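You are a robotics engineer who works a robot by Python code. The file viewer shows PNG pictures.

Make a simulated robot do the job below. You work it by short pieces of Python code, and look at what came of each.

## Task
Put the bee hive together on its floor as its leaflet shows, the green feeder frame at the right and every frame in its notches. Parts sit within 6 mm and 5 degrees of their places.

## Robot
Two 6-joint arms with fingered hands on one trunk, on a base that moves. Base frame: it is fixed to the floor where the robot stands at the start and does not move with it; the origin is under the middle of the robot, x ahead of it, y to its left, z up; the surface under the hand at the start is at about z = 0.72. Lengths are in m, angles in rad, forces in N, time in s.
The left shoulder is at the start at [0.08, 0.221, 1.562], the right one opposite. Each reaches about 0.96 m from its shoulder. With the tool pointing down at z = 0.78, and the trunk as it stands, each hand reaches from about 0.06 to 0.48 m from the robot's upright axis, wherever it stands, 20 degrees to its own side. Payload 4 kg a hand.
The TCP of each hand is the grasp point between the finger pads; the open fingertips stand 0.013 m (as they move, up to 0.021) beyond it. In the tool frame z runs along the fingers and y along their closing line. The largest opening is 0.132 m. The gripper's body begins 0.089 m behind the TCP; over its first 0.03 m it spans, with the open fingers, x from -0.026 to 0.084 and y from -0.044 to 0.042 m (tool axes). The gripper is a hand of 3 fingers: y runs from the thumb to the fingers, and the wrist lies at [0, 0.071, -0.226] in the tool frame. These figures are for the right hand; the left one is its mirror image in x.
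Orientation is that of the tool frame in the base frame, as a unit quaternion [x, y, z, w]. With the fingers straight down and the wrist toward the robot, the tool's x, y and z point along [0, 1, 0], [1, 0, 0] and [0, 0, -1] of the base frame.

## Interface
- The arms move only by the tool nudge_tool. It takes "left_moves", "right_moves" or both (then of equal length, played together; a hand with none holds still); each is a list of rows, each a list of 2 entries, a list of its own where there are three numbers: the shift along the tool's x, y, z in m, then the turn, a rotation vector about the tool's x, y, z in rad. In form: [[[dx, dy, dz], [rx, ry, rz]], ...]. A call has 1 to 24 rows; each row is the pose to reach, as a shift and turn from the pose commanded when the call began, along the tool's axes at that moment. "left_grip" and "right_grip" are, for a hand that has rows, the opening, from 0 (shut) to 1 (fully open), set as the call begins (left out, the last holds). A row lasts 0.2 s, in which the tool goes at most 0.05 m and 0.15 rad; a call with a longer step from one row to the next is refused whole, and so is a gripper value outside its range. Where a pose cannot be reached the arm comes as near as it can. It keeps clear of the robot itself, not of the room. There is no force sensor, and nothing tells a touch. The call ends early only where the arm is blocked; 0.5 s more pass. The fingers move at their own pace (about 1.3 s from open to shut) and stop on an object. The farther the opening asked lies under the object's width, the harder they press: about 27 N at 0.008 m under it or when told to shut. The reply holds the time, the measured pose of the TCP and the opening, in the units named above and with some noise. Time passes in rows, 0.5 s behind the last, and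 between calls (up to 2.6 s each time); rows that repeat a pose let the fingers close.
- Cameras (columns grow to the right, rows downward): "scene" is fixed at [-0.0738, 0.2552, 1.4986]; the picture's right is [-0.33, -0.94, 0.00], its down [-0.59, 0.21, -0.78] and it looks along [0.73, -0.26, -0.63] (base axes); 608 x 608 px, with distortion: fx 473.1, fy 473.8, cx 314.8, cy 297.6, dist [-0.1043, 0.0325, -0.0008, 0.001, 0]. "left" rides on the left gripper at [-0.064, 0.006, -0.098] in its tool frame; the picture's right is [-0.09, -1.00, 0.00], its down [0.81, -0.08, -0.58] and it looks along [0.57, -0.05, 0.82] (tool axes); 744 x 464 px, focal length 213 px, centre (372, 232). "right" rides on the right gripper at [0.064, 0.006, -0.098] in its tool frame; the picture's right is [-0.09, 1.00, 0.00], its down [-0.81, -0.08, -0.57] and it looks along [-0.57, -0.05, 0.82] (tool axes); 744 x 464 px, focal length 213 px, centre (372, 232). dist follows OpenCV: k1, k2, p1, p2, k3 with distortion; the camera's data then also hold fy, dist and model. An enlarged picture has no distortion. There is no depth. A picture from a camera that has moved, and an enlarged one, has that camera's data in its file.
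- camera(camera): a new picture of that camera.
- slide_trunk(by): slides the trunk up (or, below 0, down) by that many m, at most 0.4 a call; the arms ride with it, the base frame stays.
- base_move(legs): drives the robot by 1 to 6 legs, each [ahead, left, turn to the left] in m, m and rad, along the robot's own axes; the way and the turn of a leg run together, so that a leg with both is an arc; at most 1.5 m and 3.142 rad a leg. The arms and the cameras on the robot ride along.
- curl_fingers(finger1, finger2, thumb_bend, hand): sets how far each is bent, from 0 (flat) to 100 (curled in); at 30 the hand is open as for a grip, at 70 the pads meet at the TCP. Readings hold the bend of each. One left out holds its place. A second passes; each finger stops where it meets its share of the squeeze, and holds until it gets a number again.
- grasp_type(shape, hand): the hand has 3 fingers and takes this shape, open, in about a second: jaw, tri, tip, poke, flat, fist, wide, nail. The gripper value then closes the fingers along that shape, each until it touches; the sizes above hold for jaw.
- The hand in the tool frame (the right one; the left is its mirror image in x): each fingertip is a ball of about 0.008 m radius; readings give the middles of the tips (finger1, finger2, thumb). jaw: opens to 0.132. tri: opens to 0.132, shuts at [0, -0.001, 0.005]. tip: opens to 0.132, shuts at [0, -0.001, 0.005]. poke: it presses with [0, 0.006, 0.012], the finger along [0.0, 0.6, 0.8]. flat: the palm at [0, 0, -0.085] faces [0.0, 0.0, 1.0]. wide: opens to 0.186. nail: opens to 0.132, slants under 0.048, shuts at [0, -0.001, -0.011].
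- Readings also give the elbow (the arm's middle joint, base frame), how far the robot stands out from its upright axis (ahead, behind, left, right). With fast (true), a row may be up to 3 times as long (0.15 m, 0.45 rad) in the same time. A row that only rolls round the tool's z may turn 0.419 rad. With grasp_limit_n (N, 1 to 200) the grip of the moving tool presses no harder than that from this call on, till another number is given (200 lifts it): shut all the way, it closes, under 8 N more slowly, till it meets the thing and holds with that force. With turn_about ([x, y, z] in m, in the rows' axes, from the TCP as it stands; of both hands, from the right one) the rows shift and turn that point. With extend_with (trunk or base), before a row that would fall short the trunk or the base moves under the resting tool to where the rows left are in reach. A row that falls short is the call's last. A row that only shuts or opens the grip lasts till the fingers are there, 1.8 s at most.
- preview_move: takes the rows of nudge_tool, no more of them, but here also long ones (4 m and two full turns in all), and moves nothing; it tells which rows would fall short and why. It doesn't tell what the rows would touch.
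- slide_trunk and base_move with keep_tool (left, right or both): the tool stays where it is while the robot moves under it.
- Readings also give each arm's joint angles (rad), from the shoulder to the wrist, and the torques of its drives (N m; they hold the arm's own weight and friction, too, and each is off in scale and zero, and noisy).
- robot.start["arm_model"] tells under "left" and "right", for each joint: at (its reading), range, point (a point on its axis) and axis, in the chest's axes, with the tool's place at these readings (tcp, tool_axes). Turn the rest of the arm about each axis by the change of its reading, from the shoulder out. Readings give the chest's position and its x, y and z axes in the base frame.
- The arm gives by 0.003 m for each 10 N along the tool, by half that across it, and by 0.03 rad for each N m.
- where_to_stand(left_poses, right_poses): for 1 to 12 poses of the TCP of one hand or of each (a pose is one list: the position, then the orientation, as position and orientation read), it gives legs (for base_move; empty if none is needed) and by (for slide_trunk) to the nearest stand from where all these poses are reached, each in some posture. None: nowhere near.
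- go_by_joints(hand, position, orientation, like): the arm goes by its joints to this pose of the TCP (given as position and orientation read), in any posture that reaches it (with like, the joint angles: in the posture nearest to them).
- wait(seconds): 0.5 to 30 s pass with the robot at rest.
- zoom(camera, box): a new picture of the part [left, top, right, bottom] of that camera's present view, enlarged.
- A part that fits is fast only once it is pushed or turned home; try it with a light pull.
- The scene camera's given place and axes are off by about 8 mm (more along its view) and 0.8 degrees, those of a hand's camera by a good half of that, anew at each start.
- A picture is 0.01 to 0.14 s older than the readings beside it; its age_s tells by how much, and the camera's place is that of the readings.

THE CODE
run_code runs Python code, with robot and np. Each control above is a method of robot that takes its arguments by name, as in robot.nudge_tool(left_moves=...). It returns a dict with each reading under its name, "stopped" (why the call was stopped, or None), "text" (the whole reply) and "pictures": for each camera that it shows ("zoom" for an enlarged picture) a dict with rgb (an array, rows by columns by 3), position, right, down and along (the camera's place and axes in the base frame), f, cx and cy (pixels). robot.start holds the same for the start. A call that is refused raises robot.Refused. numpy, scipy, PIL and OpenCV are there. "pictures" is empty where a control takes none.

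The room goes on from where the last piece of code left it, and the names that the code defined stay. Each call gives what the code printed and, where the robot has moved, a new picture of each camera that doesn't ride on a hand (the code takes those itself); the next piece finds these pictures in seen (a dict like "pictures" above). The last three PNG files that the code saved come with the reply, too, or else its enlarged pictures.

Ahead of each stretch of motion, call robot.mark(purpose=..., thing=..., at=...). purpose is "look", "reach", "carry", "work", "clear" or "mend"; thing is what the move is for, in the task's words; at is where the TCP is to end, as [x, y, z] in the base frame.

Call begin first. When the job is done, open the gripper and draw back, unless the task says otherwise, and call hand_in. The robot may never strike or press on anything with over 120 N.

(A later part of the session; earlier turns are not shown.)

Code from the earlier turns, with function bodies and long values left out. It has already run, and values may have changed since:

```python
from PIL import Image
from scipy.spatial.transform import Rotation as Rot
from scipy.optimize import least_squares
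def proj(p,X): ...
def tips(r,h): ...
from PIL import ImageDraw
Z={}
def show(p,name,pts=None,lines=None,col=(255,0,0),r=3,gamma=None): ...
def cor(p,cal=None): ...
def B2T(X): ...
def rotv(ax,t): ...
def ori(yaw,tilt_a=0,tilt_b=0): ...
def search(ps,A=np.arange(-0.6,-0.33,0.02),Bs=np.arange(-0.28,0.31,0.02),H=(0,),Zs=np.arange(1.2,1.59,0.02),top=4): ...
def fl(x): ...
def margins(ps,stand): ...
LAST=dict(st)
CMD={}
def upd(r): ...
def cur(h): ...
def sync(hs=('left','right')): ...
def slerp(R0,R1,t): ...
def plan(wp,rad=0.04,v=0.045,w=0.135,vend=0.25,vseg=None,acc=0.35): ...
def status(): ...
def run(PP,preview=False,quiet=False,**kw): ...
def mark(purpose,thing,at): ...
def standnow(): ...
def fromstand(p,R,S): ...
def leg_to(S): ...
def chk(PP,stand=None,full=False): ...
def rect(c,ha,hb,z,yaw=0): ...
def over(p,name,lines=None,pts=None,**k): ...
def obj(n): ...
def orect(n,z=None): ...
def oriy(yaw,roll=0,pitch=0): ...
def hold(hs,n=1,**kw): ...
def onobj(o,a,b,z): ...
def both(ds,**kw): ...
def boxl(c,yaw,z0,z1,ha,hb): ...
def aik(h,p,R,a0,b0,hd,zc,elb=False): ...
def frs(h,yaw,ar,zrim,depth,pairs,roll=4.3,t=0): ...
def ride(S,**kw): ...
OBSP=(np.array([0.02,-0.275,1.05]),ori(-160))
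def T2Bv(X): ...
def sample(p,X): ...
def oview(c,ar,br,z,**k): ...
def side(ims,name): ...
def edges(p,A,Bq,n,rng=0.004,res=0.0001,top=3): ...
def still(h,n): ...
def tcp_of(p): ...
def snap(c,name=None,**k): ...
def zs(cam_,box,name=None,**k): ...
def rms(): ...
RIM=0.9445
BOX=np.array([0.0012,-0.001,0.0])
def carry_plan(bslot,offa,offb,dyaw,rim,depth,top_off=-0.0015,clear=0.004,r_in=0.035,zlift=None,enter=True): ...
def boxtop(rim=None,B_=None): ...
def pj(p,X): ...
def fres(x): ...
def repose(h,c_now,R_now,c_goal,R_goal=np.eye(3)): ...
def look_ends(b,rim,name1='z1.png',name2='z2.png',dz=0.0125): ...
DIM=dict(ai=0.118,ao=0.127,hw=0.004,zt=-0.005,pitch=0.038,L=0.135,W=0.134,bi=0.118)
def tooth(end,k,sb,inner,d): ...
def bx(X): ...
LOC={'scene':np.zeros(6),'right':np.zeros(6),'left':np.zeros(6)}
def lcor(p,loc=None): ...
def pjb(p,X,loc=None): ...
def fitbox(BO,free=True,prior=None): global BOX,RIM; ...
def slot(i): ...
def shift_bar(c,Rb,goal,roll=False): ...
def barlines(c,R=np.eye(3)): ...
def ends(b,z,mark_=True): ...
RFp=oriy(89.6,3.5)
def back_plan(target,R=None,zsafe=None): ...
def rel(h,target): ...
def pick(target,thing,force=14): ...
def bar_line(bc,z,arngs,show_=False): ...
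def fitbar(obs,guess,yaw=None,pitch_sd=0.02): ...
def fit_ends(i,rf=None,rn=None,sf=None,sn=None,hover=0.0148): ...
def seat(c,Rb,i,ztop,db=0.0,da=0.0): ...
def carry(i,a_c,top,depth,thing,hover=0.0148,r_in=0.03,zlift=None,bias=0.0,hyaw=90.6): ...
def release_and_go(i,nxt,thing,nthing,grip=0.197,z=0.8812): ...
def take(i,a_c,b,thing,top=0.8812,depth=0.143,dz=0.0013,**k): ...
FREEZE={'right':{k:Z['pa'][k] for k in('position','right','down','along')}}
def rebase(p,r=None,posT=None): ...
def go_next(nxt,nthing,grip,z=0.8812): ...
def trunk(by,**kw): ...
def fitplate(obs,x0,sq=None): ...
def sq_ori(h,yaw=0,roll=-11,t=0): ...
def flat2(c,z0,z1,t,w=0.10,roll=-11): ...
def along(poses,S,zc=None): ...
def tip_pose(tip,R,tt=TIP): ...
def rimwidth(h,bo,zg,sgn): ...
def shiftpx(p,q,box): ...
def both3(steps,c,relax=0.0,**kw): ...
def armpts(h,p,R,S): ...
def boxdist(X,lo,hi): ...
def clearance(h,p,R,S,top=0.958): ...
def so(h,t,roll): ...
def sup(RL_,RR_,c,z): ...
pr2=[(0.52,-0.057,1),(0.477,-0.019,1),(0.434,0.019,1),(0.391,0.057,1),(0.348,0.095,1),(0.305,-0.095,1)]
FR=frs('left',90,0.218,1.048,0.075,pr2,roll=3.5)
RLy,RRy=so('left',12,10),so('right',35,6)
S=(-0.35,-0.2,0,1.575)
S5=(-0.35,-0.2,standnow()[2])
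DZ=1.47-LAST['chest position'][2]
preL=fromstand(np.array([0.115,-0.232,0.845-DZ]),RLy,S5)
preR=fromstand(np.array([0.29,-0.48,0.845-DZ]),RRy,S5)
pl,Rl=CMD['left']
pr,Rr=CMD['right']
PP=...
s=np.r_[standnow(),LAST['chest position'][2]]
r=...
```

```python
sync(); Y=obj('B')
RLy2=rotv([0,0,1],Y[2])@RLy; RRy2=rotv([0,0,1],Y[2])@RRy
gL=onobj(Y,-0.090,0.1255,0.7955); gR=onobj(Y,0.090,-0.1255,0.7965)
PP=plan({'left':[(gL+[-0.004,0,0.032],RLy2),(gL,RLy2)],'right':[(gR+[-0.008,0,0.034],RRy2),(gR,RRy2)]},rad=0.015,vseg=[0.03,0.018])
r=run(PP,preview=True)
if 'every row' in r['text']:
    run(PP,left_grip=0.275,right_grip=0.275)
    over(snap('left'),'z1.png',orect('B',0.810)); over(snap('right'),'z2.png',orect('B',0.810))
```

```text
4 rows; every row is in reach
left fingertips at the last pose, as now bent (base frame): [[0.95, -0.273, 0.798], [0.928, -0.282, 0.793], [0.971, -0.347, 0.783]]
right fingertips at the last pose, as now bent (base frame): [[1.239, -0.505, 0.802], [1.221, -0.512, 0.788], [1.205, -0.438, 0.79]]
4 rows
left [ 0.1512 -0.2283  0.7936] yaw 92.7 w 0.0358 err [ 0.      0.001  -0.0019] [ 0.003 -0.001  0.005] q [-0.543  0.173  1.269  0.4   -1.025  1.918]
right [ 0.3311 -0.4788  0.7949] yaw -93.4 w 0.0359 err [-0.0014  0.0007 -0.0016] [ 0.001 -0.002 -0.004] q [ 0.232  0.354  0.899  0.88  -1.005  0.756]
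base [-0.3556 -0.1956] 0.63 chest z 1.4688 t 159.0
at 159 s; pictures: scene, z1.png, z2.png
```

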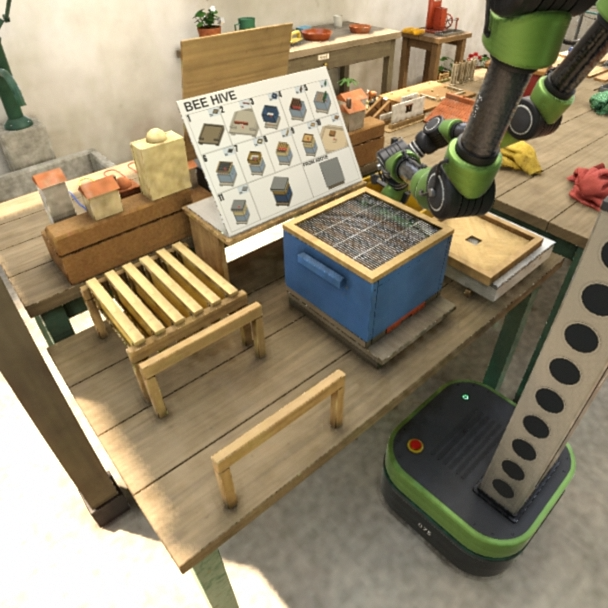

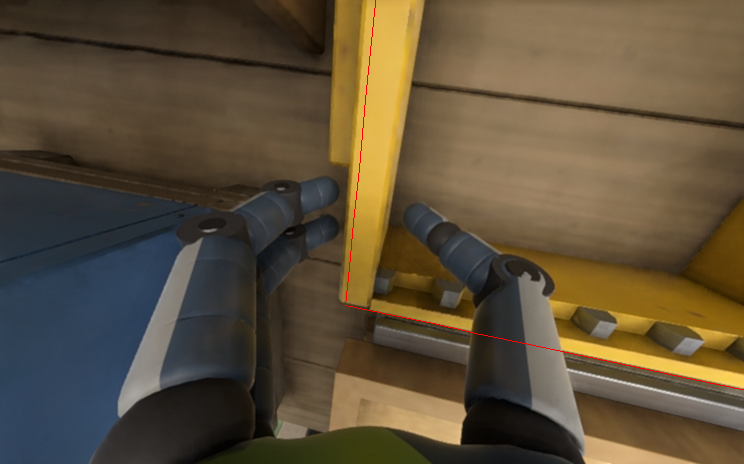

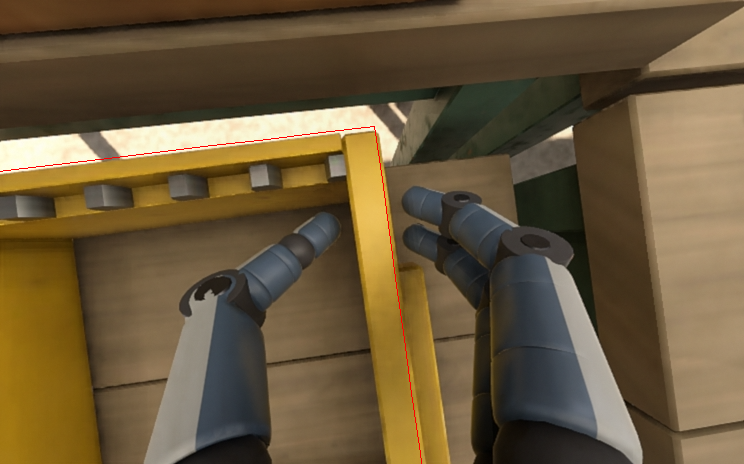

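```python
hold(['left','right'],left_grip=0,right_grip=0,grasp_limit_n=200)
GRB={h:cur(h) for h in CMD}
if min(LAST['left_width'],LAST['right_width'])>0.009:
    mark('carry','yellow super',(-0.089,0.126,1.034))
    trunk(0.105)
    over(snap('left'),'z1.png',orect('B',0.915)); over(snap('right'),'z2.png',orect('B',0.915))
```

```text
1 rows
left [ 0.1509 -0.2285  0.7931] yaw 92.7 w 0.0158 err [-0.0003  0.0008 -0.0024] [0.005 0.001 0.005] q [-0.545  0.173  1.269  0.4   -1.026  1.92 ]
right [ 0.3317 -0.4799  0.7961] yaw -93.5 w 0.0139 err [-0.0008 -0.0004 -0.0004] [ 0.     0.001 -0.007] q [ 0.234  0.353  0.904  0.878 -1.007  0.759]
base [-0.3556 -0.1956] 0.63 chest z 1.4707 t 161.4
left [ 0.1518 -0.2302  0.8987] yaw 92.7 w 0.0157 err [ 0.0006 -0.0008 -0.0018] [0.005 0.001 0.005] q [-0.546  0.169  1.279  0.396 -1.031  1.925]
right [ 0.3328 -0.4787  0.9001] yaw -93.5 w 0.0139 err [ 0.0003  0.0007 -0.0014] [ 0.     0.001 -0.007] q [ 0.234  0.347  0.915  0.874 -1.011  0.764]
base [-0.3556 -0.1956] 0.63 chest z 1.5728 t 163.2
at 163 s; pictures: scene, z1.png, z2.png
```

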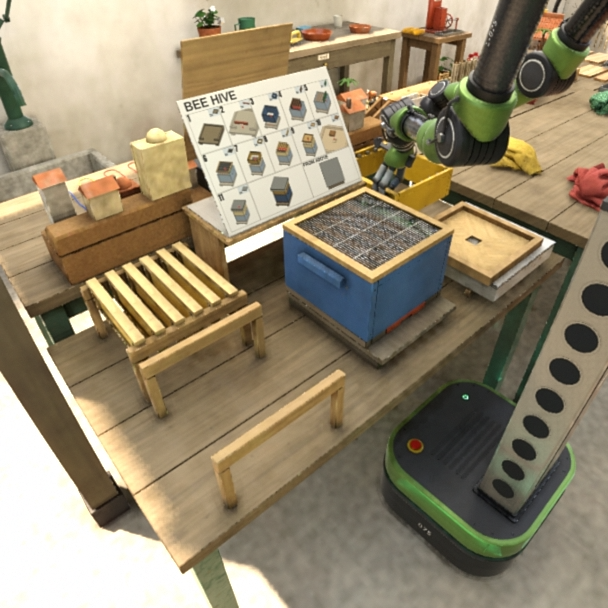

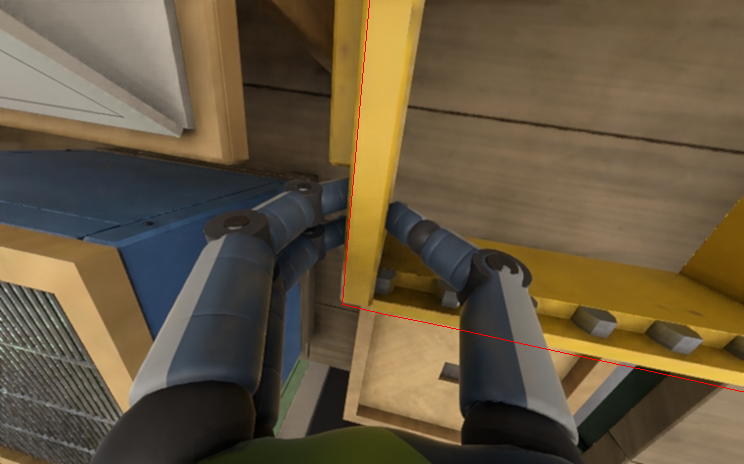

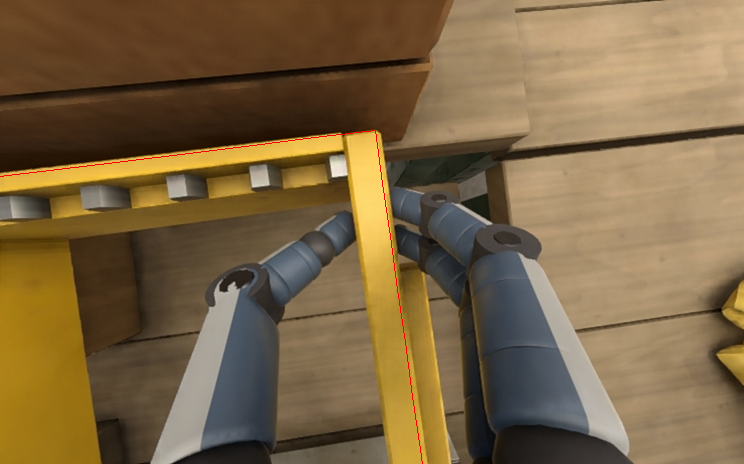

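```python
def ride(S,settle=True,**kw):
    keep={h:CMD[h] for h in CMD}; m0={h:cur(h) for h in CMD}
    r=upd(robot.base_move(legs=[leg_to(S)],**kw))
    if r['stopped']: print('STOPPED',r['text'])
    if settle: upd(robot.wait(seconds=0.5))
    dy=np.mean([Rot.from_matrix(cur(h)[1]@m0[h][1].T).as_rotvec()[2] for h in CMD]); Rd=rotv([0,0,1],dy)
    c0=np.mean([m0[h][0] for h in CMD],0); c1=np.mean([cur(h)[0] for h in CMD],0); c1[2]=c0[2]
    for h in keep: CMD[h]=(Rd@(keep[h][0]-c0)+c1,Rd@keep[h][1])
    status(); return r
da=BOX[0]-Y[0]
PP=both([(-0.03,-0.012,0.055),(-0.14,-0.04,0.135),(da-0.003,-0.045,0.158)],rad=[0.03,0.05],v=0.04,acc=0.25)
chk(PP); r=run(PP,preview=True)
s=np.r_[standnow(),LAST['chest position'][2]]
print([clearance('left',p,R,s) for p,R in PP['left'][:5]])
S6=(s[0],s[1]+0.404,s[2])
tg={h:[(PP[h][-1][0]+[0,0.40,0],PP[h][-1][1]),(PP[h][-1][0]+[0,0.40,-0.026],PP[h][-1][1])] for h in PP}
if 'every row' in r['text']:
    r=run(PP)
    if not r['stopped']:
        ride(S6)
        Z['w1']=zs('scene',[265,130,465,330]); show(lcor(Z['w1']),'z1.png',lines=boxl(BOX,BOX[2],0.983,1.073,0.135,0.134))
        print({h:cur(h)[0]-GRB[h][0] for h in CMD})
```

```text
left min margin 0.40 at row 11 of 11; max pitch 1.40; min elbow z 1.20
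right min margin 0.17 at row 11 of 11; max pitch 1.67; min elbow z 1.20
11 rows; every row is in reach
left fingertips at the last pose, as now bent (base frame): [[0.751, -0.428, 1.057], [0.73, -0.438, 1.052], [0.752, -0.459, 1.051]]
right fingertips at the last pose, as now bent (base frame): [[1.023, -0.618, 1.064], [1.005, -0.626, 1.051], [1.004, -0.596, 1.057]]
[{'hive': (0.038, 14), 'ledge': (0.037, 14), 'leaf1': (0.049, 16)}, {'hive': (0.05, 14), 'ledge': (0.059, 14), 'leaf1': (0.058, 16)}, {}, {}, {}]
11 rows
left [-0.092  -0.2769  1.0564] yaw 92.8 w 0.0153 err [ 0.0007 -0.0026 -0.0021] [ 0.001 -0.001  0.006] q [-1.124 -0.188  2.135  0.054 -1.388  2.642]
right [ 0.0891 -0.5229  1.06  ] yaw -93.3 w 0.0141 err [0.0004 0.0016 0.0005] [ 0.002  0.004 -0.002] q [ 0.599 -0.291  2.112  0.822 -1.66   0.937]
base [-0.3556 -0.1956] 0.63 chest z 1.5721 t 166.8
left [-0.0919  0.1225  1.0555] yaw 92.8 w 0.0149 err [ 0.001  -0.0028 -0.003 ] [-0.001 -0.     0.005] q [-1.124 -0.192  2.136  0.054 -1.384  2.642]
right [ 0.0887 -0.1227  1.0592] yaw -93.1 w 0.014 err [ 0.      0.0018 -0.0003] [ 0.003  0.004 -0.001] q [ 0.599 -0.29   2.112  0.824 -1.662  0.937]
base [-0.3529  0.2032] 0.46 chest z 1.5725 t 170.4
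{'left': array([-0.2428,  0.351 ,  0.2624]), 'right': array([-0.243 ,  0.3571,  0.2631])}
at 170 s; pictures: scene, z1.png
```

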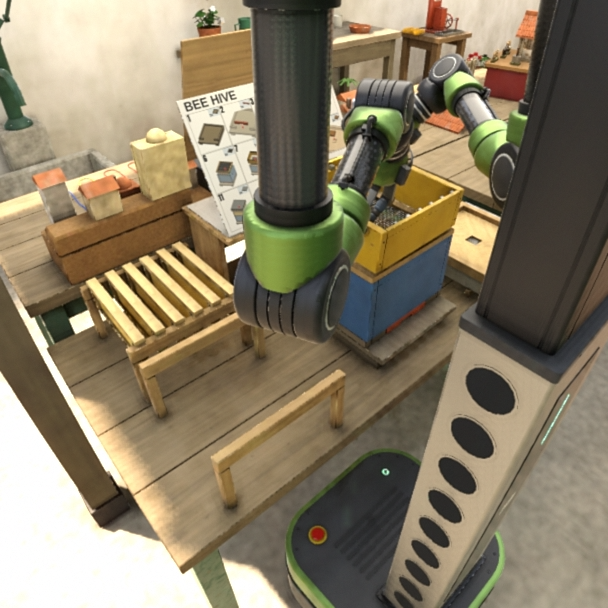

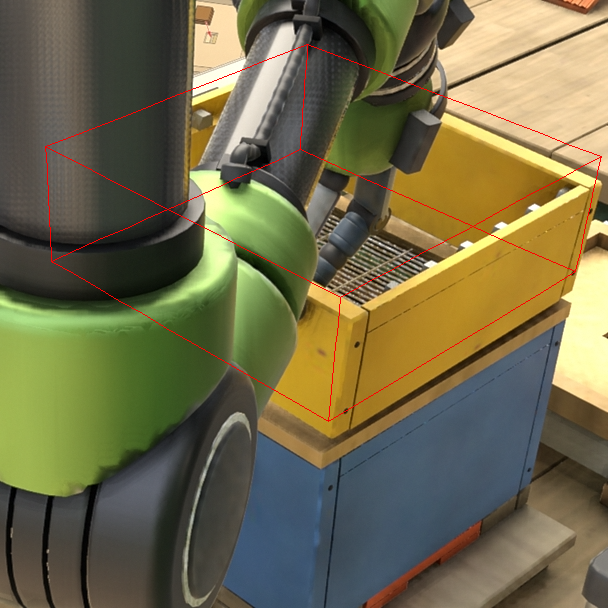

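```python
Z['w1']=zs('scene',[355,170,470,285],'z1.png'); Z['w2']=snap('left','z2.png'); Z['w3']=snap('right','z3.png')
```

```text
at 170 s; pictures: z1.png, z2.png, z3.png
```

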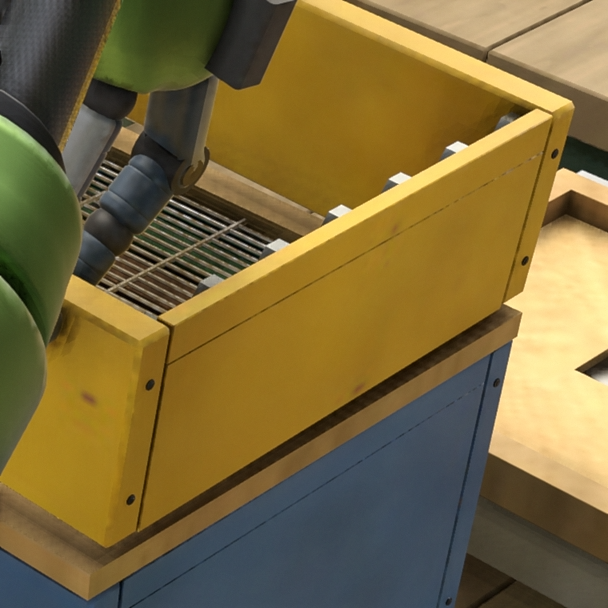

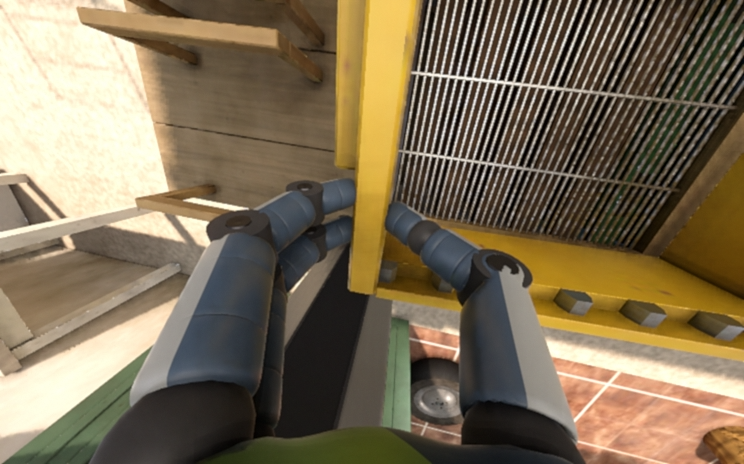

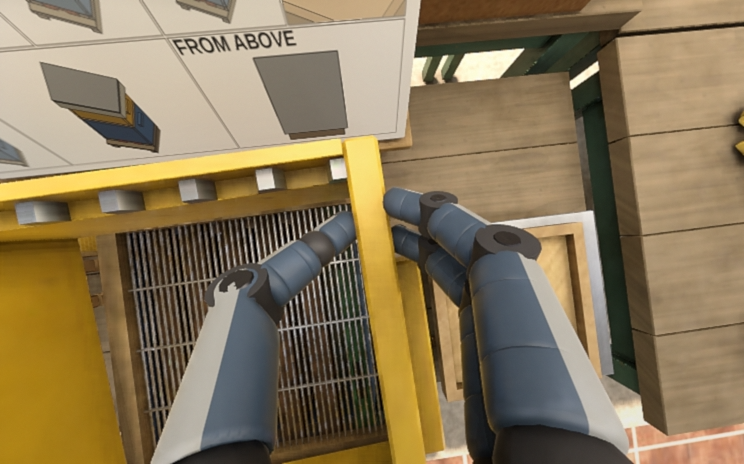

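```python
def pjl(p,X):
    p=Z[p] if isinstance(p,str) else p
    return proj(lcor(p) if p['cam']=='scene' else cor(p),T2Bv(np.atleast_2d(X)))
def fitrigid(obs,c0,rv0=(0,0,0)):
    def res(x):
        R=Rot.from_rotvec(x[3:6]).as_matrix(); r=[]
        for p,X,uv in obs:
            q=Z[p]; Xw=x[:3]+R@np.array(X); sc=np.linalg.norm(B2T(q['position'])-Xw)/q['f']*1000
            r.append((pjl(p,Xw)[0]-uv)*sc*(1 if q['cam']=='scene' else 0.5))
        return np.concatenate(r)
    s=least_squares(res,np.r_[c0,rv0],x_scale=0.001,loss='soft_l1'); print('centre',s.x[:3],'rpy',np.degrees(s.x[3:]).round(2),'res mm',s.fun.round(1)); return s.x[:3],Rot.from_rotvec(s.x[3:]).as_matrix()
L,W_=0.135,0.134
cY,RY=fitrigid([('w1',(-L,W_,0),(143,342)),('w1',(-L,-W_,0),(576,103)),('w1',(-L,W_,-0.09),(107,550)),('w1',(-L,-W_,-0.09),(525,290)),
  ('w2',(-L,W_,0),(347,292)),('w3',(L,-W_,0),(379,135)),('w3',(0.1226,-0.0756,-0.0054),(265,180)),('w3',(0.1226,-0.0378,-0.0054),(187,191)),('w3',(0.1226,0,-0.0054),(107,202)),('w3',(0.1226,0.0378,-0.0054),(25,213))],(0,0,1.07))
print([ (cY+RY@[sa*L,sb*W_,-0.09]).round(4) for sa in(-1,1) for sb in(-1,1)])
for h in CMD: print(h,((B2T(tips(LAST,h))-cY)@RY).round(4))
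```

```text
centre [-0.0042 -0.002   1.0635] rpy [ 0.66 -2.69  1.29] res mm [-1.   0.4  0.6 -1.5  0.1  0.  -0.5  0.7  1.4  1.6 -0.4  0.2  0.2  0.   0.3 -0.1  0.2 -0.1 -0.3  0.1]
[array([-0.1318, -0.1379,  0.9657]), array([-0.1379,  0.13  ,  0.9687]), array([ 0.1379, -0.1319,  0.9784]), array([0.1318, 0.136 , 0.9814])]
left [[-0.0727  0.1419 -0.0061]
 [-0.0959  0.1406 -0.01  ]
 [-0.0844  0.1129 -0.0096]]
right [[ 0.1021 -0.1385 -0.0038]
 [ 0.0812 -0.1384 -0.0162]
 [ 0.0925 -0.1091 -0.0109]]
at 170 s; pictures: none, as the robot has not moved
```

```python
rv=Rot.from_matrix(rotv([0,0,1],BOX[2])@RY.T).as_rotvec()
d=np.r_[BOX[:2],1.048]-cY
PP=both3([(d+[0,0,0.009],rv),(d+[0,0,-0.0005],rv)],cY,v=0.008,w=0.03,rad=0.003,vseg=[0.008,0.005])
run(PP)
Z['w1']=zs('scene',[355,180,470,295]); show(lcor(Z['w1']),'z1.png',lines=boxl(BOX,BOX[2],0.958,1.048,0.135,0.134))
Z['w2']=snap('left'); Z['w3']=snap('right'); over(Z['w2'],'z2.png',rect(BOX,0.135,0.134,1.048,BOX[2])); over(Z['w3'],'z3.png',rect(BOX,0.135,0.134,1.048,BOX[2]))
```

```text
5 rows
left [-0.086   0.1276  1.0437] yaw 91.7 w 0.0143 err [ 0.0004 -0.0009 -0.0015] [-0.001 -0.003  0.006] q [-1.061 -0.195  2.105  0.133 -1.365  2.588]
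right [ 0.0915 -0.1206  1.0425] yaw -93.6 w 0.014 err [-0.0007  0.0027  0.0018] [-0.004  0.    -0.002] q [ 0.557 -0.278  2.068  0.777 -1.628  0.967]
base [-0.3529  0.2032] 0.46 chest z 1.5726 t 171.7
at 172 s; pictures: scene, z1.png, z2.png, z3.png
```

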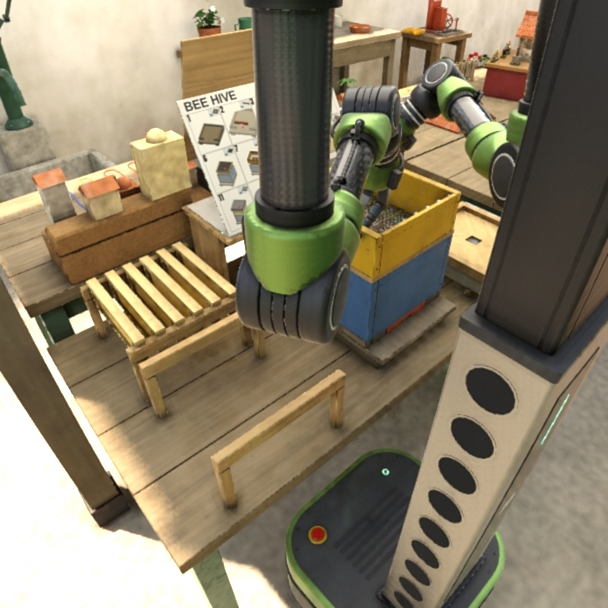

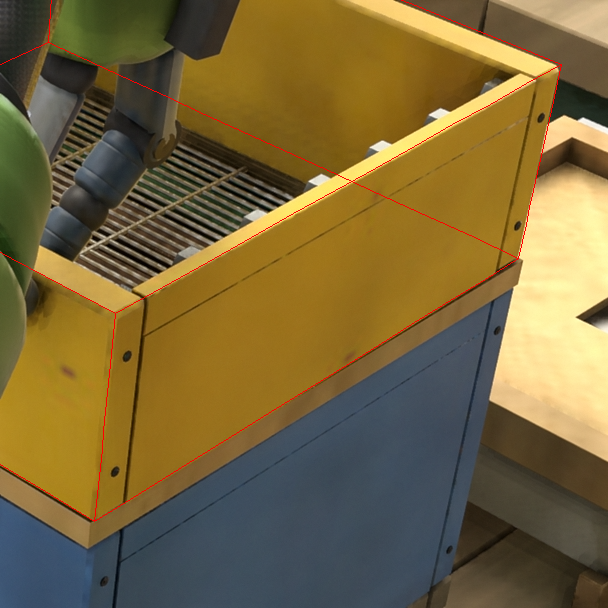

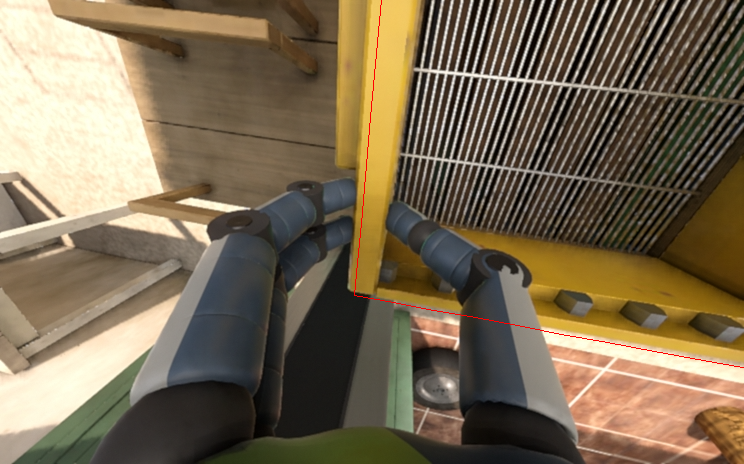

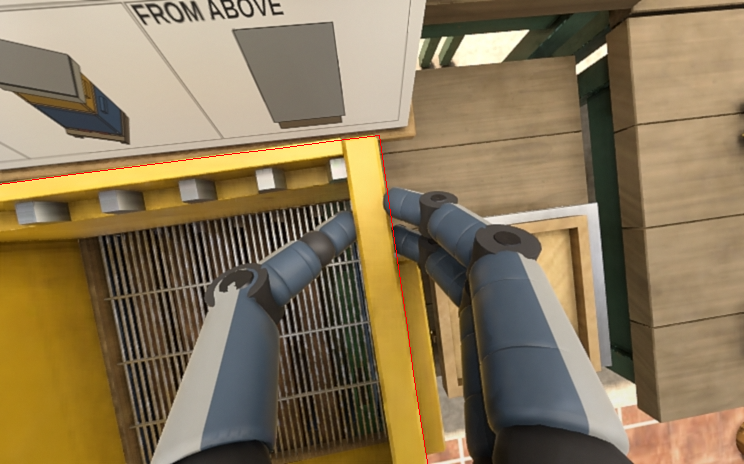

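```python
status()
```

```text
left [-0.086   0.1276  1.0437] yaw 91.7 w 0.0143 err [ 0.0004 -0.0009 -0.0015] [-0.001 -0.003  0.006] q [-1.061 -0.195  2.105  0.133 -1.365  2.588]
right [ 0.0915 -0.1206  1.0425] yaw -93.6 w 0.014 err [-0.0007  0.0027  0.0018] [-0.004  0.    -0.002] q [ 0.557 -0.278  2.068  0.777 -1.628  0.967]
base [-0.3529  0.2032] 0.46 chest z 1.5726 t 171.7
at 172 s; pictures: none, as the robot has not moved
```

```python
ps=snap('scene','s.png'); pl=snap('left','l.png'); pr=snap('right','r.png')
```

```text
at 172 s; pictures: s.png, l.png, r.png
```

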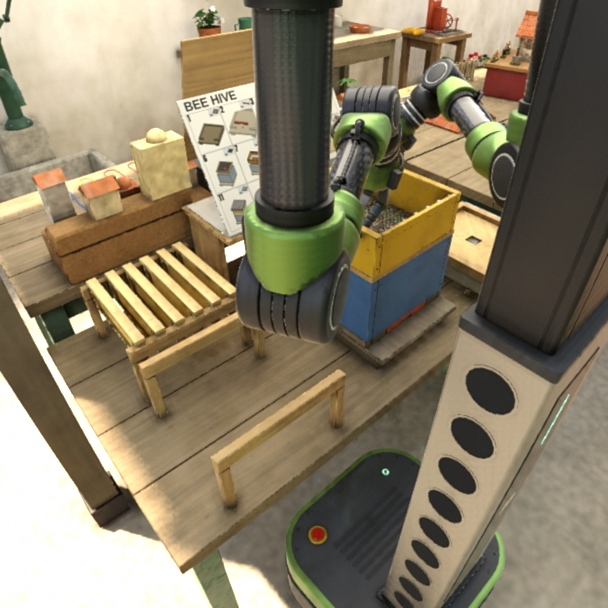

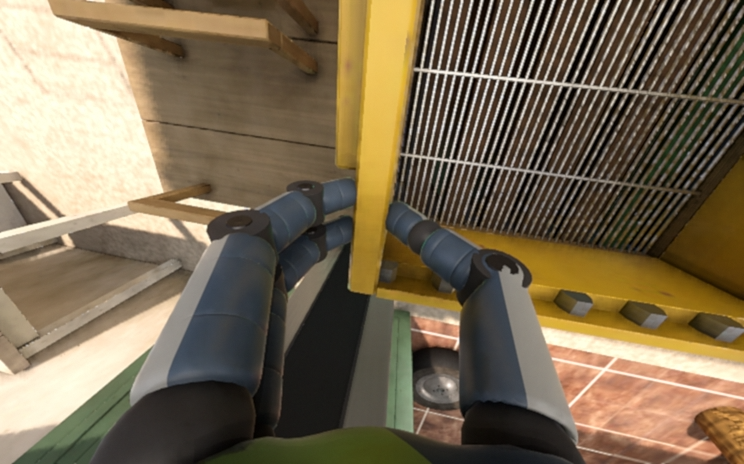

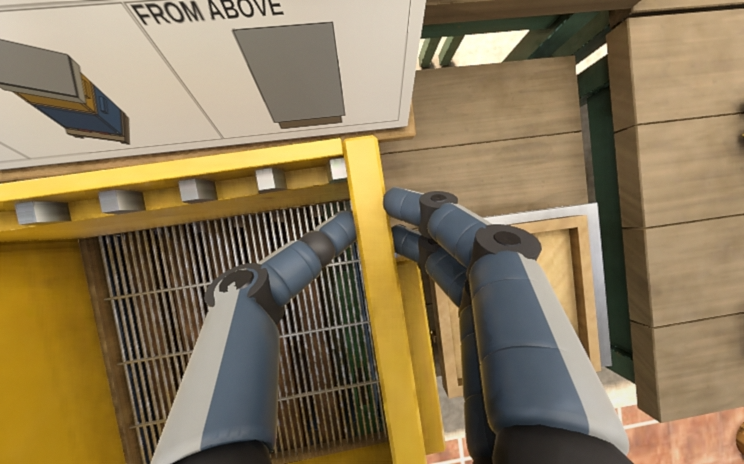

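```python
print(OBSP[0], 'tips L',B2T(tips(LAST,'left')).round(4).tolist(),'tips R',B2T(tips(LAST,'right')).round(4).tolist())
S4=np.r_[standnow(),LAST['chest position'][2]]; print(S4)
for pos in [(0.02,-0.275,1.15),(0.02,-0.25,1.15),(0.0,-0.25,1.14),(0.02,-0.25,1.12)]:
    for yaw in (-160,-140,-120,-100):
        for ta in (0,15):
            R=ori(yaw,ta)
            o=[float(x[0]) for x in aik('right',np.array(pos),R,*[np.array([v]) for v in S4])]
            print(pos,yaw,ta,np.round(o,2))
for pos in [(0.219,0.52,0.881),(0.219,0.52,0.98),(0.219,0.305,0.881),(0.219,0.305,0.98),(0.02,0.27,1.14),(0,0.094,1.14),(0,-0.094,1.14),(0,-0.094,1.045),(0,0.094,1.045)]:
    o=[float(x[0]) for x in aik('left',np.array(pos),RFp,*[np.array([v]) for v in S4])]
    print('L',pos,np.round(o,2))
```

```text
[ 0.02  -0.275  1.05 ] tips L [[-0.0741, 0.1413, 1.0431], [-0.0969, 0.1417, 1.039], [-0.0847, 0.1128, 1.0386]] tips R [[0.1038, -0.1362, 1.046], [0.083, -0.1364, 1.0336], [0.094, -0.1069, 1.0386]]
[-0.3529  0.2032  0.008   1.5726]
(0.02, -0.275, 1.15) -160 0 [0.09 1.2  1.88]
(0.02, -0.275, 1.15) -160 15 [0.25 1.2  1.72]
(0.02, -0.275, 1.15) -140 0 [-0.1   1.21  2.07]
(0.02, -0.275, 1.15) -140 15 [0.04 1.2  1.93]
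(0.02, -0.275, 1.15) -120 0 [-0.29  1.21  2.26]
(0.02, -0.275, 1.15) -120 15 [-0.17  1.2   2.14]
(0.02, -0.275, 1.15) -100 0 [-0.48  1.22  2.45]
(0.02, -0.275, 1.15) -100 15 [-0.37  1.21  2.34]
(0.02, -0.25, 1.15) -160 0 [0.11 1.2  1.86]
(0.02, -0.25, 1.15) -160 15 [0.28 1.2  1.69]
(0.02, -0.25, 1.15) -140 0 [-0.08  1.2   2.05]
(0.02, -0.25, 1.15) -140 15 [0.06 1.2  1.91]
(0.02, -0.25, 1.15) -120 0 [-0.27  1.21  2.24]
(0.02, -0.25, 1.15) -120 15 [-0.15  1.2   2.12]
(0.02, -0.25, 1.15) -100 0 [-0.47  1.21  2.44]
(0.02, -0.25, 1.15) -100 15 [-0.35  1.2   2.32]
(0.0, -0.25, 1.14) -160 0 [0.11 1.2  1.86]
(0.0, -0.25, 1.14) -160 15 [0.26 1.2  1.71]
(0.0, -0.25, 1.14) -140 0 [-0.09  1.2   2.06]
(0.0, -0.25, 1.14) -140 15 [0.04 1.2  1.93]
(0.0, -0.25, 1.14) -120 0 [-0.28  1.2   2.25]
(0.0, -0.25, 1.14) -120 15 [-0.17  1.2   2.14]
(0.0, -0.25, 1.14) -100 0 [-0.48  1.21  2.45]
(0.0, -0.25, 1.14) -100 15 [-0.36  1.2   2.33]
(0.02, -0.25, 1.12) -160 0 [0.18 1.2  1.79]
(0.02, -0.25, 1.12) -160 15 [0.34 1.2  1.63]
(0.02, -0.25, 1.12) -140 0 [-0.02  1.2   1.99]
(0.02, -0.25, 1.12) -140 15 [0.12 1.2  1.85]
(0.02, -0.25, 1.12) -120 0 [-0.22  1.2   2.19]
(0.02, -0.25, 1.12) -120 15 [-0.1   1.2   2.07]
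(0.02, -0.25, 1.12) -100 0 [-0.41  1.21  2.38]
(0.02, -0.25, 1.12) -100 15 [-0.3   1.2   2.27]
L (0.219, 0.52, 0.881) [0.11 1.25 1.49]
L (0.219, 0.52, 0.98) [0.19 1.24 1.78]
L (0.219, 0.305, 0.881) [0.18 1.24 1.28]
L (0.219, 0.305, 0.98) [0.42 1.23 1.55]
L (0.02, 0.27, 1.14) [0.06 1.2  1.91]
L (0, 0.094, 1.14) [0.28 1.21 1.69]
L (0, -0.094, 1.14) [0.52 1.26 1.45]
L (0, -0.094, 1.045) [0.5  1.25 1.22]
L (0, 0.094, 1.045) [0.43 1.2  1.44]
at 172 s; pictures: none, as the robot has not moved
```

```python
pL,RL=CMD['left']; pR,RR=CMD['right']
OBS2=(np.array([0.02,-0.275,1.15]),ori(-160,5))
tg=np.array([0.219,0.521,0.8812+0.02])
WL=[(pL+[0,0,0.045],RL),(np.array([0.06,0.33,1.06]),slerp(RL,RFp,0.8)),(tg+[0,0,0.035],RFp),(tg,RFp)]
WR=[(pR+[0,0,0.045],RR),(np.array([0.05,-0.21,1.125]),slerp(RR,OBS2[1],0.55)),OBS2,OBS2]
PP=plan({'left':WL,'right':WR},rad=[0.02,0.06,0.03],v=0.046,vseg=[0.036,0.046,0.046,0.03],acc=0.3)
chk(PP,full=True); run(PP,preview=True)
for h in PP: print(h,[clearance(h,p,R,S4,1.048) for p,R in PP[h][2::3]])
```

```text
left min margin 0.17 at row 9 of 16; max pitch 1.80; min elbow z 1.20
[1.43 1.51 1.53 1.56 1.62 1.69 1.75 1.79 1.8  1.8  1.79 1.76 1.72 1.66 1.59 1.56]
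right min margin 0.15 at row 15 of 16; max pitch 1.82; min elbow z 1.20
[1.68 1.74 1.75 1.76 1.77 1.78 1.79 1.79 1.8  1.8  1.81 1.81 1.82 1.82 1.82 1.82]
16 rows; every row is in reach
left fingertips at the last pose, as now bent (base frame): [[0.737, 0.425, 0.896], [0.715, 0.416, 0.896], [0.737, 0.393, 0.896]]
right fingertips at the last pose, as now bent (base frame): [[0.845, -0.421, 1.144], [0.829, -0.403, 1.143], [0.858, -0.393, 1.148]]
left [{'hive': (0.06, 15)}, {}, {}, {}, {}]
right [{}, {}, {}, {}, {}]
at 172 s; pictures: scene
```

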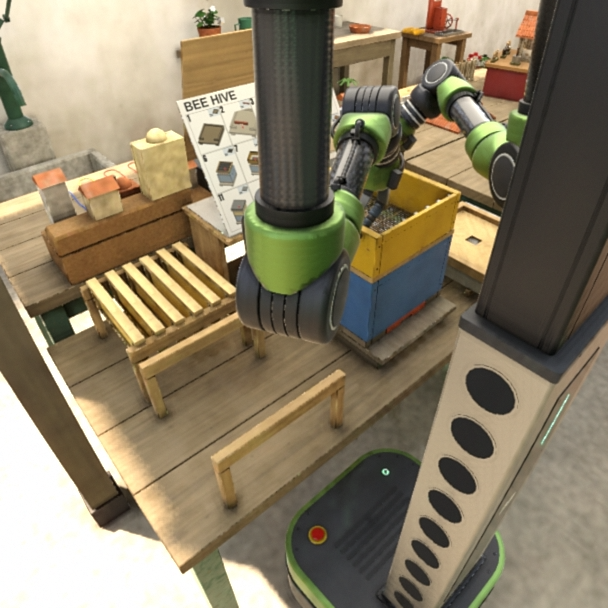

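```python
mark('clear','yellow super',pL+[0,0,0.045])
hold(['left','right'],left_grip=0.205,right_grip=0.25)
print(B2T(tips(LAST,'left')).round(4).tolist(),B2T(tips(LAST,'right')).round(4).tolist())
if LAST['left_width']>0.022 and LAST['right_width']>0.025:
    mark('reach','yellow frame',(0.219,0.52,0.882))
    run(PP,left_grip=0.197,right_grip=1.0)
    pl=snap('left','l.png'); pr=snap('right','r.png')
```

```text
1 rows
left [-0.086   0.1277  1.0433] yaw 91.7 w 0.0274 err [ 0.0004 -0.0008 -0.0019] [ 0.001 -0.003  0.006] q [-1.061 -0.192  2.101  0.131 -1.367  2.587]
right [ 0.0922 -0.1202  1.0419] yaw -93.6 w 0.032 err [0.     0.0032 0.0012] [-0.004  0.    -0.002] q [ 0.555 -0.276  2.065  0.775 -1.627  0.967]
base [-0.3529  0.2032] 0.46 chest z 1.572 t 172.9
[[-0.0734, 0.1499, 1.0443], [-0.0975, 0.1501, 1.0404], [-0.0853, 0.1074, 1.0362]] [[0.104, -0.1453, 1.0461], [0.083, -0.1457, 1.0339], [0.0954, -0.0955, 1.0365]]
16 rows
left [0.2193 0.5202 0.9008] yaw 89.9 w 0.0268 err [ 0.0003 -0.0008 -0.0004] [0.    0.    0.005] q [ 0.295  0.431  0.908  0.602 -1.557  1.185]
right [ 0.0197 -0.2717  1.1513] yaw -159.9 w 0.1316 err [-0.0003  0.0033  0.0013] [0.005 0.004 0.001] q [ 0.955  0.019  2.189  0.766 -1.826  2.192]
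base [-0.3529  0.2032] 0.46 chest z 1.5727 t 177.0
at 177 s; pictures: scene, l.png, r.png
```

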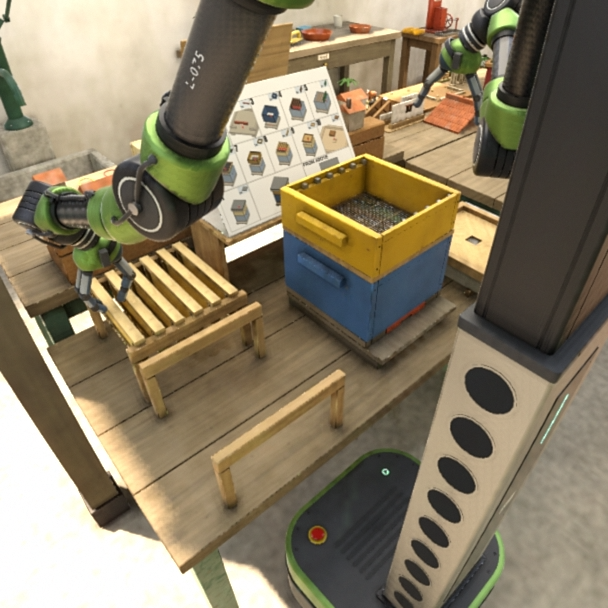

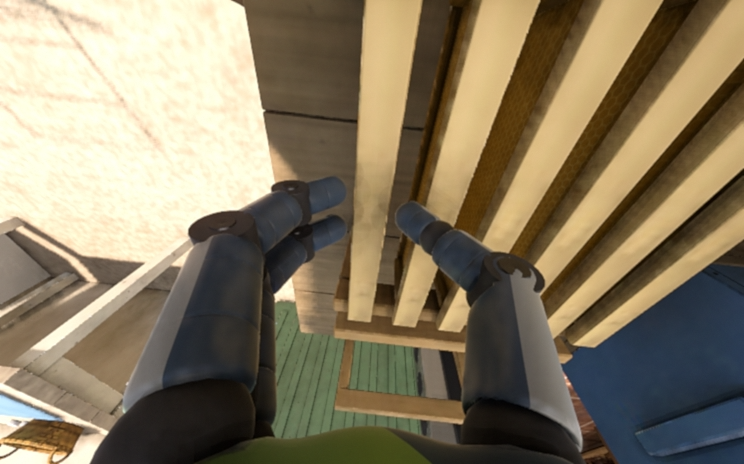

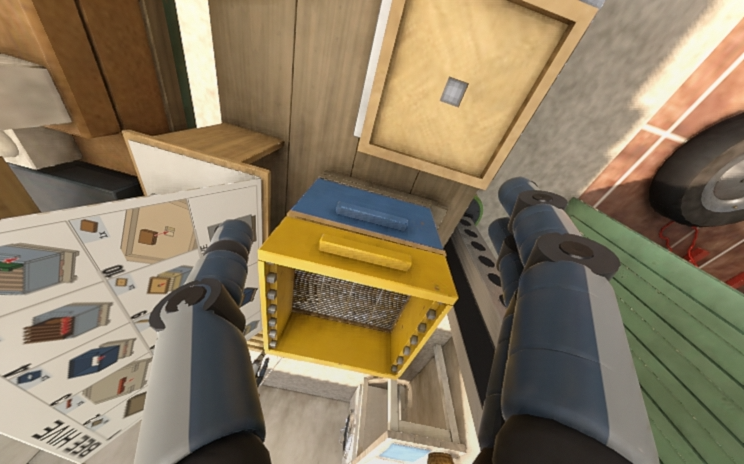

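```python
RIM_BLUE=RIM; BOX_BLUE=BOX.copy(); LOC_BLUE={k:v.copy() for k,v in LOC.items()}; DIM_BLUE=dict(DIM)
RIM=1.048; LOC['right']=np.zeros(6)
def marked(p,pts,name,gamma=0.8):
    im=Image.fromarray((255*(p['rgb']/255)**gamma).astype(np.uint8)); d=ImageDraw.Draw(im)
    for X in pts:
        u,v=pjb(p,X)[0]; d.ellipse([u-1.5,v-1.5,u+1.5,v+1.5],fill=(255,0,0))
    im.save(name)
pts=[(sa*DIM['L'],sb*DIM['W'],0) for sa in(-1,1) for sb in(-1,1)]+[tooth(e,k,sb,inner,DIM) for e in(-1,1) for k in range(-2,3) for sb in(-1,1) for inner in (1,)]
Z['Ys']=zs('scene',[275,145,385,255]); marked(Z['Ys'],pts,'z1.png')
Z['Yrf']=zs('right',[215,245,375,365]); marked(Z['Yrf'],pts,'z2.png')
Z['Yrn']=zs('right',[340,270,500,390]); marked(Z['Yrn'],pts,'z3.png')
print([Z[k]['rgb'].shape for k in('Ys','Yrf','Yrn')])
```

```text
[(608, 608, 3), (464, 744, 3), (464, 744, 3)]
at 177 s; pictures: z1.png, z2.png, z3.png
```

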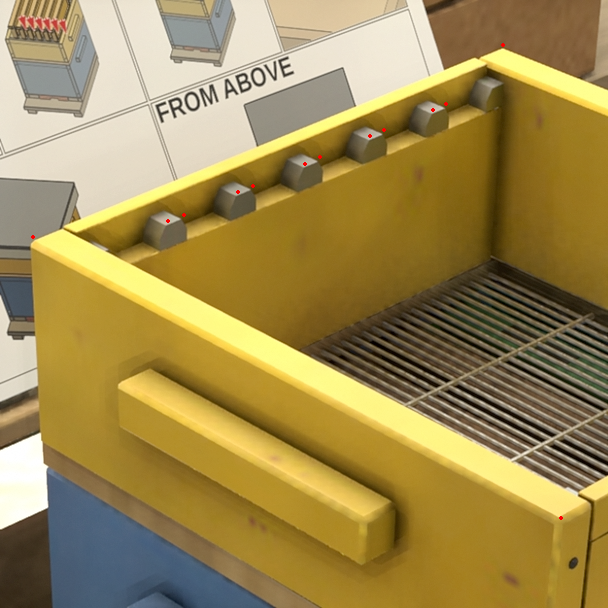

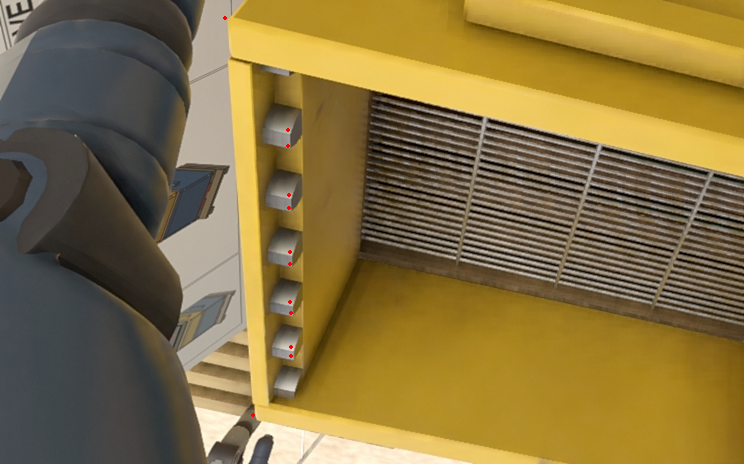

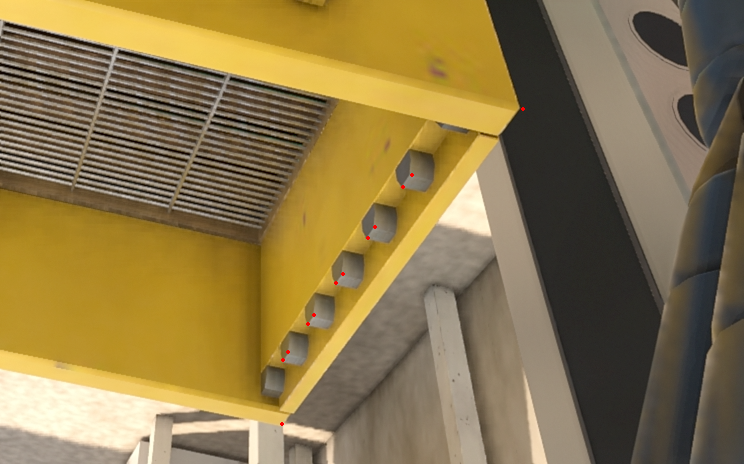

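```python
def up(p,box,s):
    "crop and upscale a picture, keeping the camera data"
    x0,y0,x1,y1=box; q=dict(p); q['rgb']=np.array(Image.fromarray(p['rgb'][y0:y1,x0:x1]).resize(((x1-x0)*s,(y1-y0)*s),Image.BICUBIC))
    q['f']=p['f']*s; q['cx']=(p['cx']-x0+0.5)*s-0.5; q['cy']=(p['cy']-y0+0.5)*s-0.5
    if 'fy' in q: q['fy']=p['fy']*s
    return q
Z['Y1']=up(zs('scene',[275,135,375,235]),(10,100,590,380),2); marked(Z['Y1'],[],'z1.png')
Z['Y2']=up(zs('right',[215,245,395,357]),(180,0,320,420),2); 
Z['Y3']=up(zs('right',[330,272,510,384]),(230,80,560,464),2)
marked(Z['Y2'],[],'z2.png'); marked(Z['Y3'],[],'z3.png')
for k,e in(('Y1',1),('Y2',1),('Y3',-1)):
    print(k,[[pjb(Z[k],tooth(e,kk,sb,1,DIM))[0].round().tolist() for sb in(1,-1)] for kk in range(-2,3)])
    print([pjb(Z[k],(e*DIM['L'],sb*DIM['W'],0))[0].round().tolist() for sb in(1,-1)])
```

```text
Y1 [[[931.0, 164.0], [961.0, 151.0]], [[794.0, 221.0], [825.0, 208.0]], [[651.0, 281.0], [684.0, 268.0]], [[503.0, 343.0], [537.0, 329.0]], [[350.0, 408.0], [385.0, 393.0]]]
[[54.0, 443.0], [1086.0, 20.0]]
Y2 [[[123.0, 313.0], [123.0, 280.0]], [[125.0, 447.0], [124.0, 419.0]], [[126.0, 565.0], [126.0, 540.0]], [[128.0, 670.0], [128.0, 648.0]], [[129.0, 764.0], [129.0, 744.0]]]
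[[47.0, 890.0], [-12.0, 39.0]]
Y3 [[[351.0, 225.0], [369.0, 198.0]], [[275.0, 334.0], [291.0, 311.0]], [[208.0, 431.0], [222.0, 410.0]], [[148.0, 517.0], [161.0, 499.0]], [[94.0, 595.0], [106.0, 578.0]]]
[[93.0, 731.0], [608.0, 59.0]]
at 177 s; pictures: z1.png, z2.png, z3.png
```

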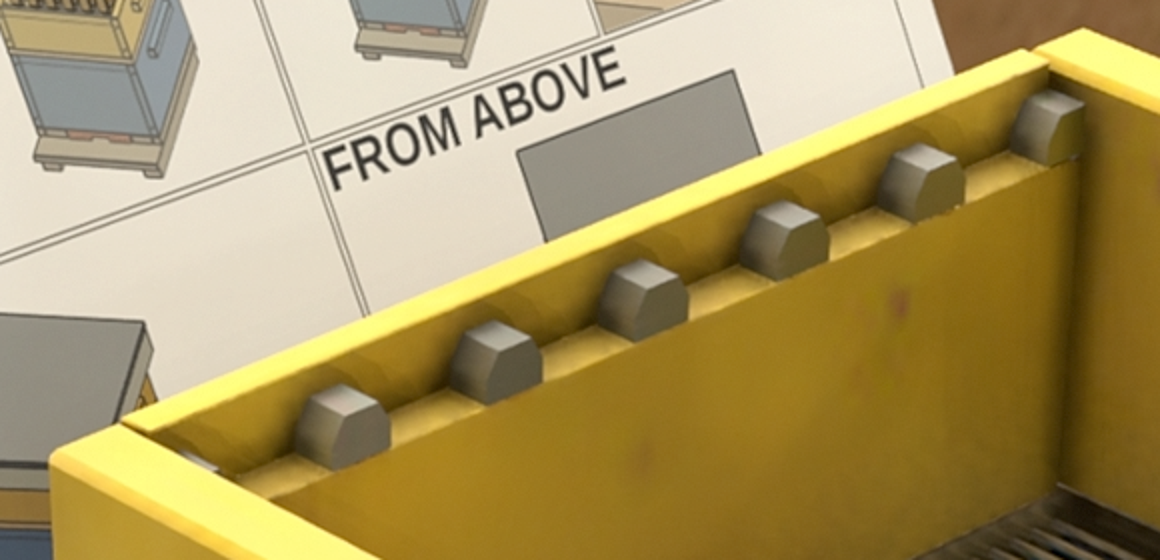

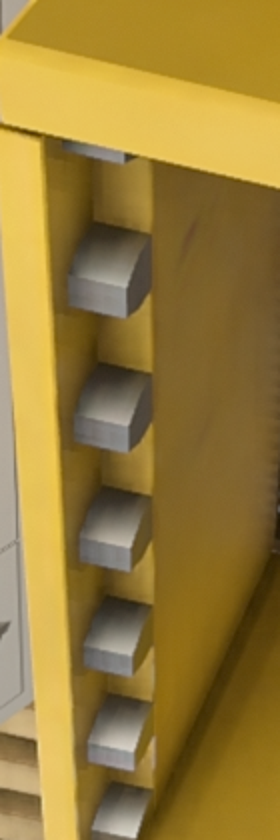

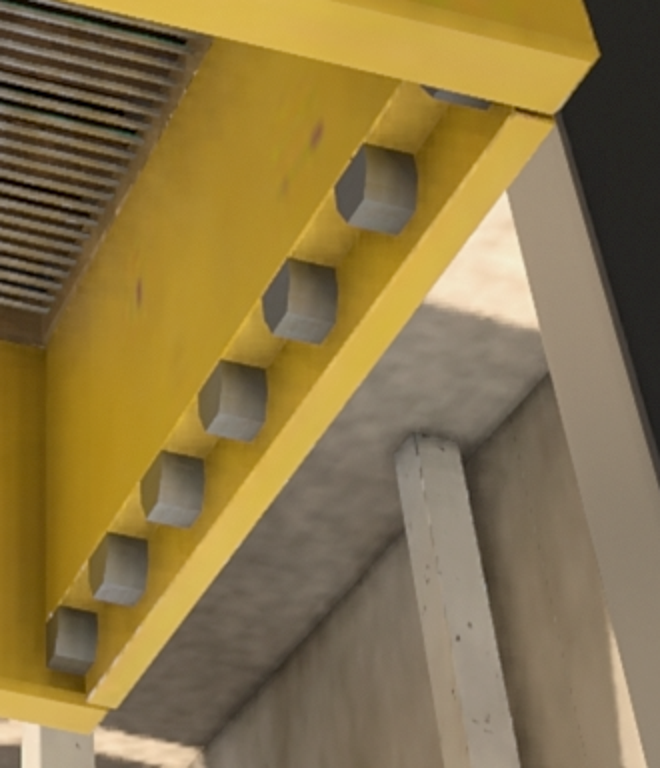

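```python
FREEZE['right']={k:Z['Y2'][k] for k in('position','right','down','along')}
for k in ('Y3','Yrf','Yrn'): Z[k].update(FREEZE['right'])
BO=[]
def addT(k,e,kk,sb,inner,uv,w=0.7): BO.append((k,(lambda d,e=e,kk=kk,sb=sb,inner=inner: tooth(e,kk,sb,inner,d)),np.array(uv,float),w))
def addC(k,sa,sb,uv,w=0.3): BO.append((k,(lambda d,sa=sa,sb=sb: np.array([sa*d['L'],sb*d['W'],0])),np.array(uv,float),w))
for kk,(l,r) in zip(range(-2,3),[((923,173),(954,159)),((788,231),(820,217)),((645,290),(679,276)),((498,352),(532,338)),((344,416),(378,401))]):
    addT('Y1',1,kk,1,1,l); addT('Y1',1,kk,-1,1,r)
for kk,(l,r) in zip(range(-2,3),[((127,318),(127,286)),((128,452),(128,424)),((129,570),(129,545)),((131,675),(131,653)),((131,769),(131,749))]):
    addT('Y2',1,kk,1,1,l); addT('Y2',1,kk,-1,1,r)
for kk,(l,o) in zip(range(-2,3),[((354,226),(400,235)),((275,335),(322,344)),((207,431),(250,441)),((147,518),(188,527)),((95,597),(133,605))]):
    addT('Y3',-1,kk,1,1,l,0.5); addT('Y3',-1,kk,1,0,o,0.5)
addC('Y1',1,1,(47,456)); addC('Y1',1,-1,(1085,26)); addC('Y3',-1,-1,(600,57)); addC('Y3',-1,1,(93,733))
Z['Y4']=zs('scene',[365,170,465,270],'z1.png',gamma=0.8)
print([pjb(Z['Y4'],(-DIM['L'],sb*DIM['W'],0))[0].round().tolist() for sb in(1,-1)])
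RIM=1.047
fitbox(BO,free=False)
o,yaw=bar_line(0.520,0.8812,[(0.10,0.14),(0.25,0.285)],show_=True)
side([oview('left',(0.23,0.30),(0.47,0.56),0.8812,size=450),oview('left',(0.07,0.14),(0.47,0.56),0.8812,size=450)],'z2.png')
print(B2T(tips(LAST,'left')).round(4).tolist())
```

```text
[[72.0, 420.0], [584.0, 134.0]]
rms 0.6131964509189529 []
BOX [0.0005 0.0021] 0.7911575934182017 1.046606311607432 {'scene': array([ 0.0006, -0.0001, -0.0002,  0.0001,  0.0008,  0.0003]), 'right': array([-0.0013,  0.0006,  0.0001,  0.0029,  0.0041,  0.    ]), 'left': array([0., 0., 0., 0., 0., 0.])} {'ai': 0.1177, 'ao': 0.1275, 'hw': 0.0042, 'zt': -0.0054, 'pitch': 0.0378, 'L': 0.1349, 'W': 0.1339, 'bi': 0.1177}
bar line [[0.12, 0.5233, 0.022, 0.7235], [0.2675, 0.5218, 0.0217, 0.8799]] yaw -0.56
[[0.2318, 0.5416, 0.8951], [0.2076, 0.5417, 0.8973], [0.2186, 0.4992, 0.8958]]
at 177 s; pictures: z1.png, z3.png, z2.png
```

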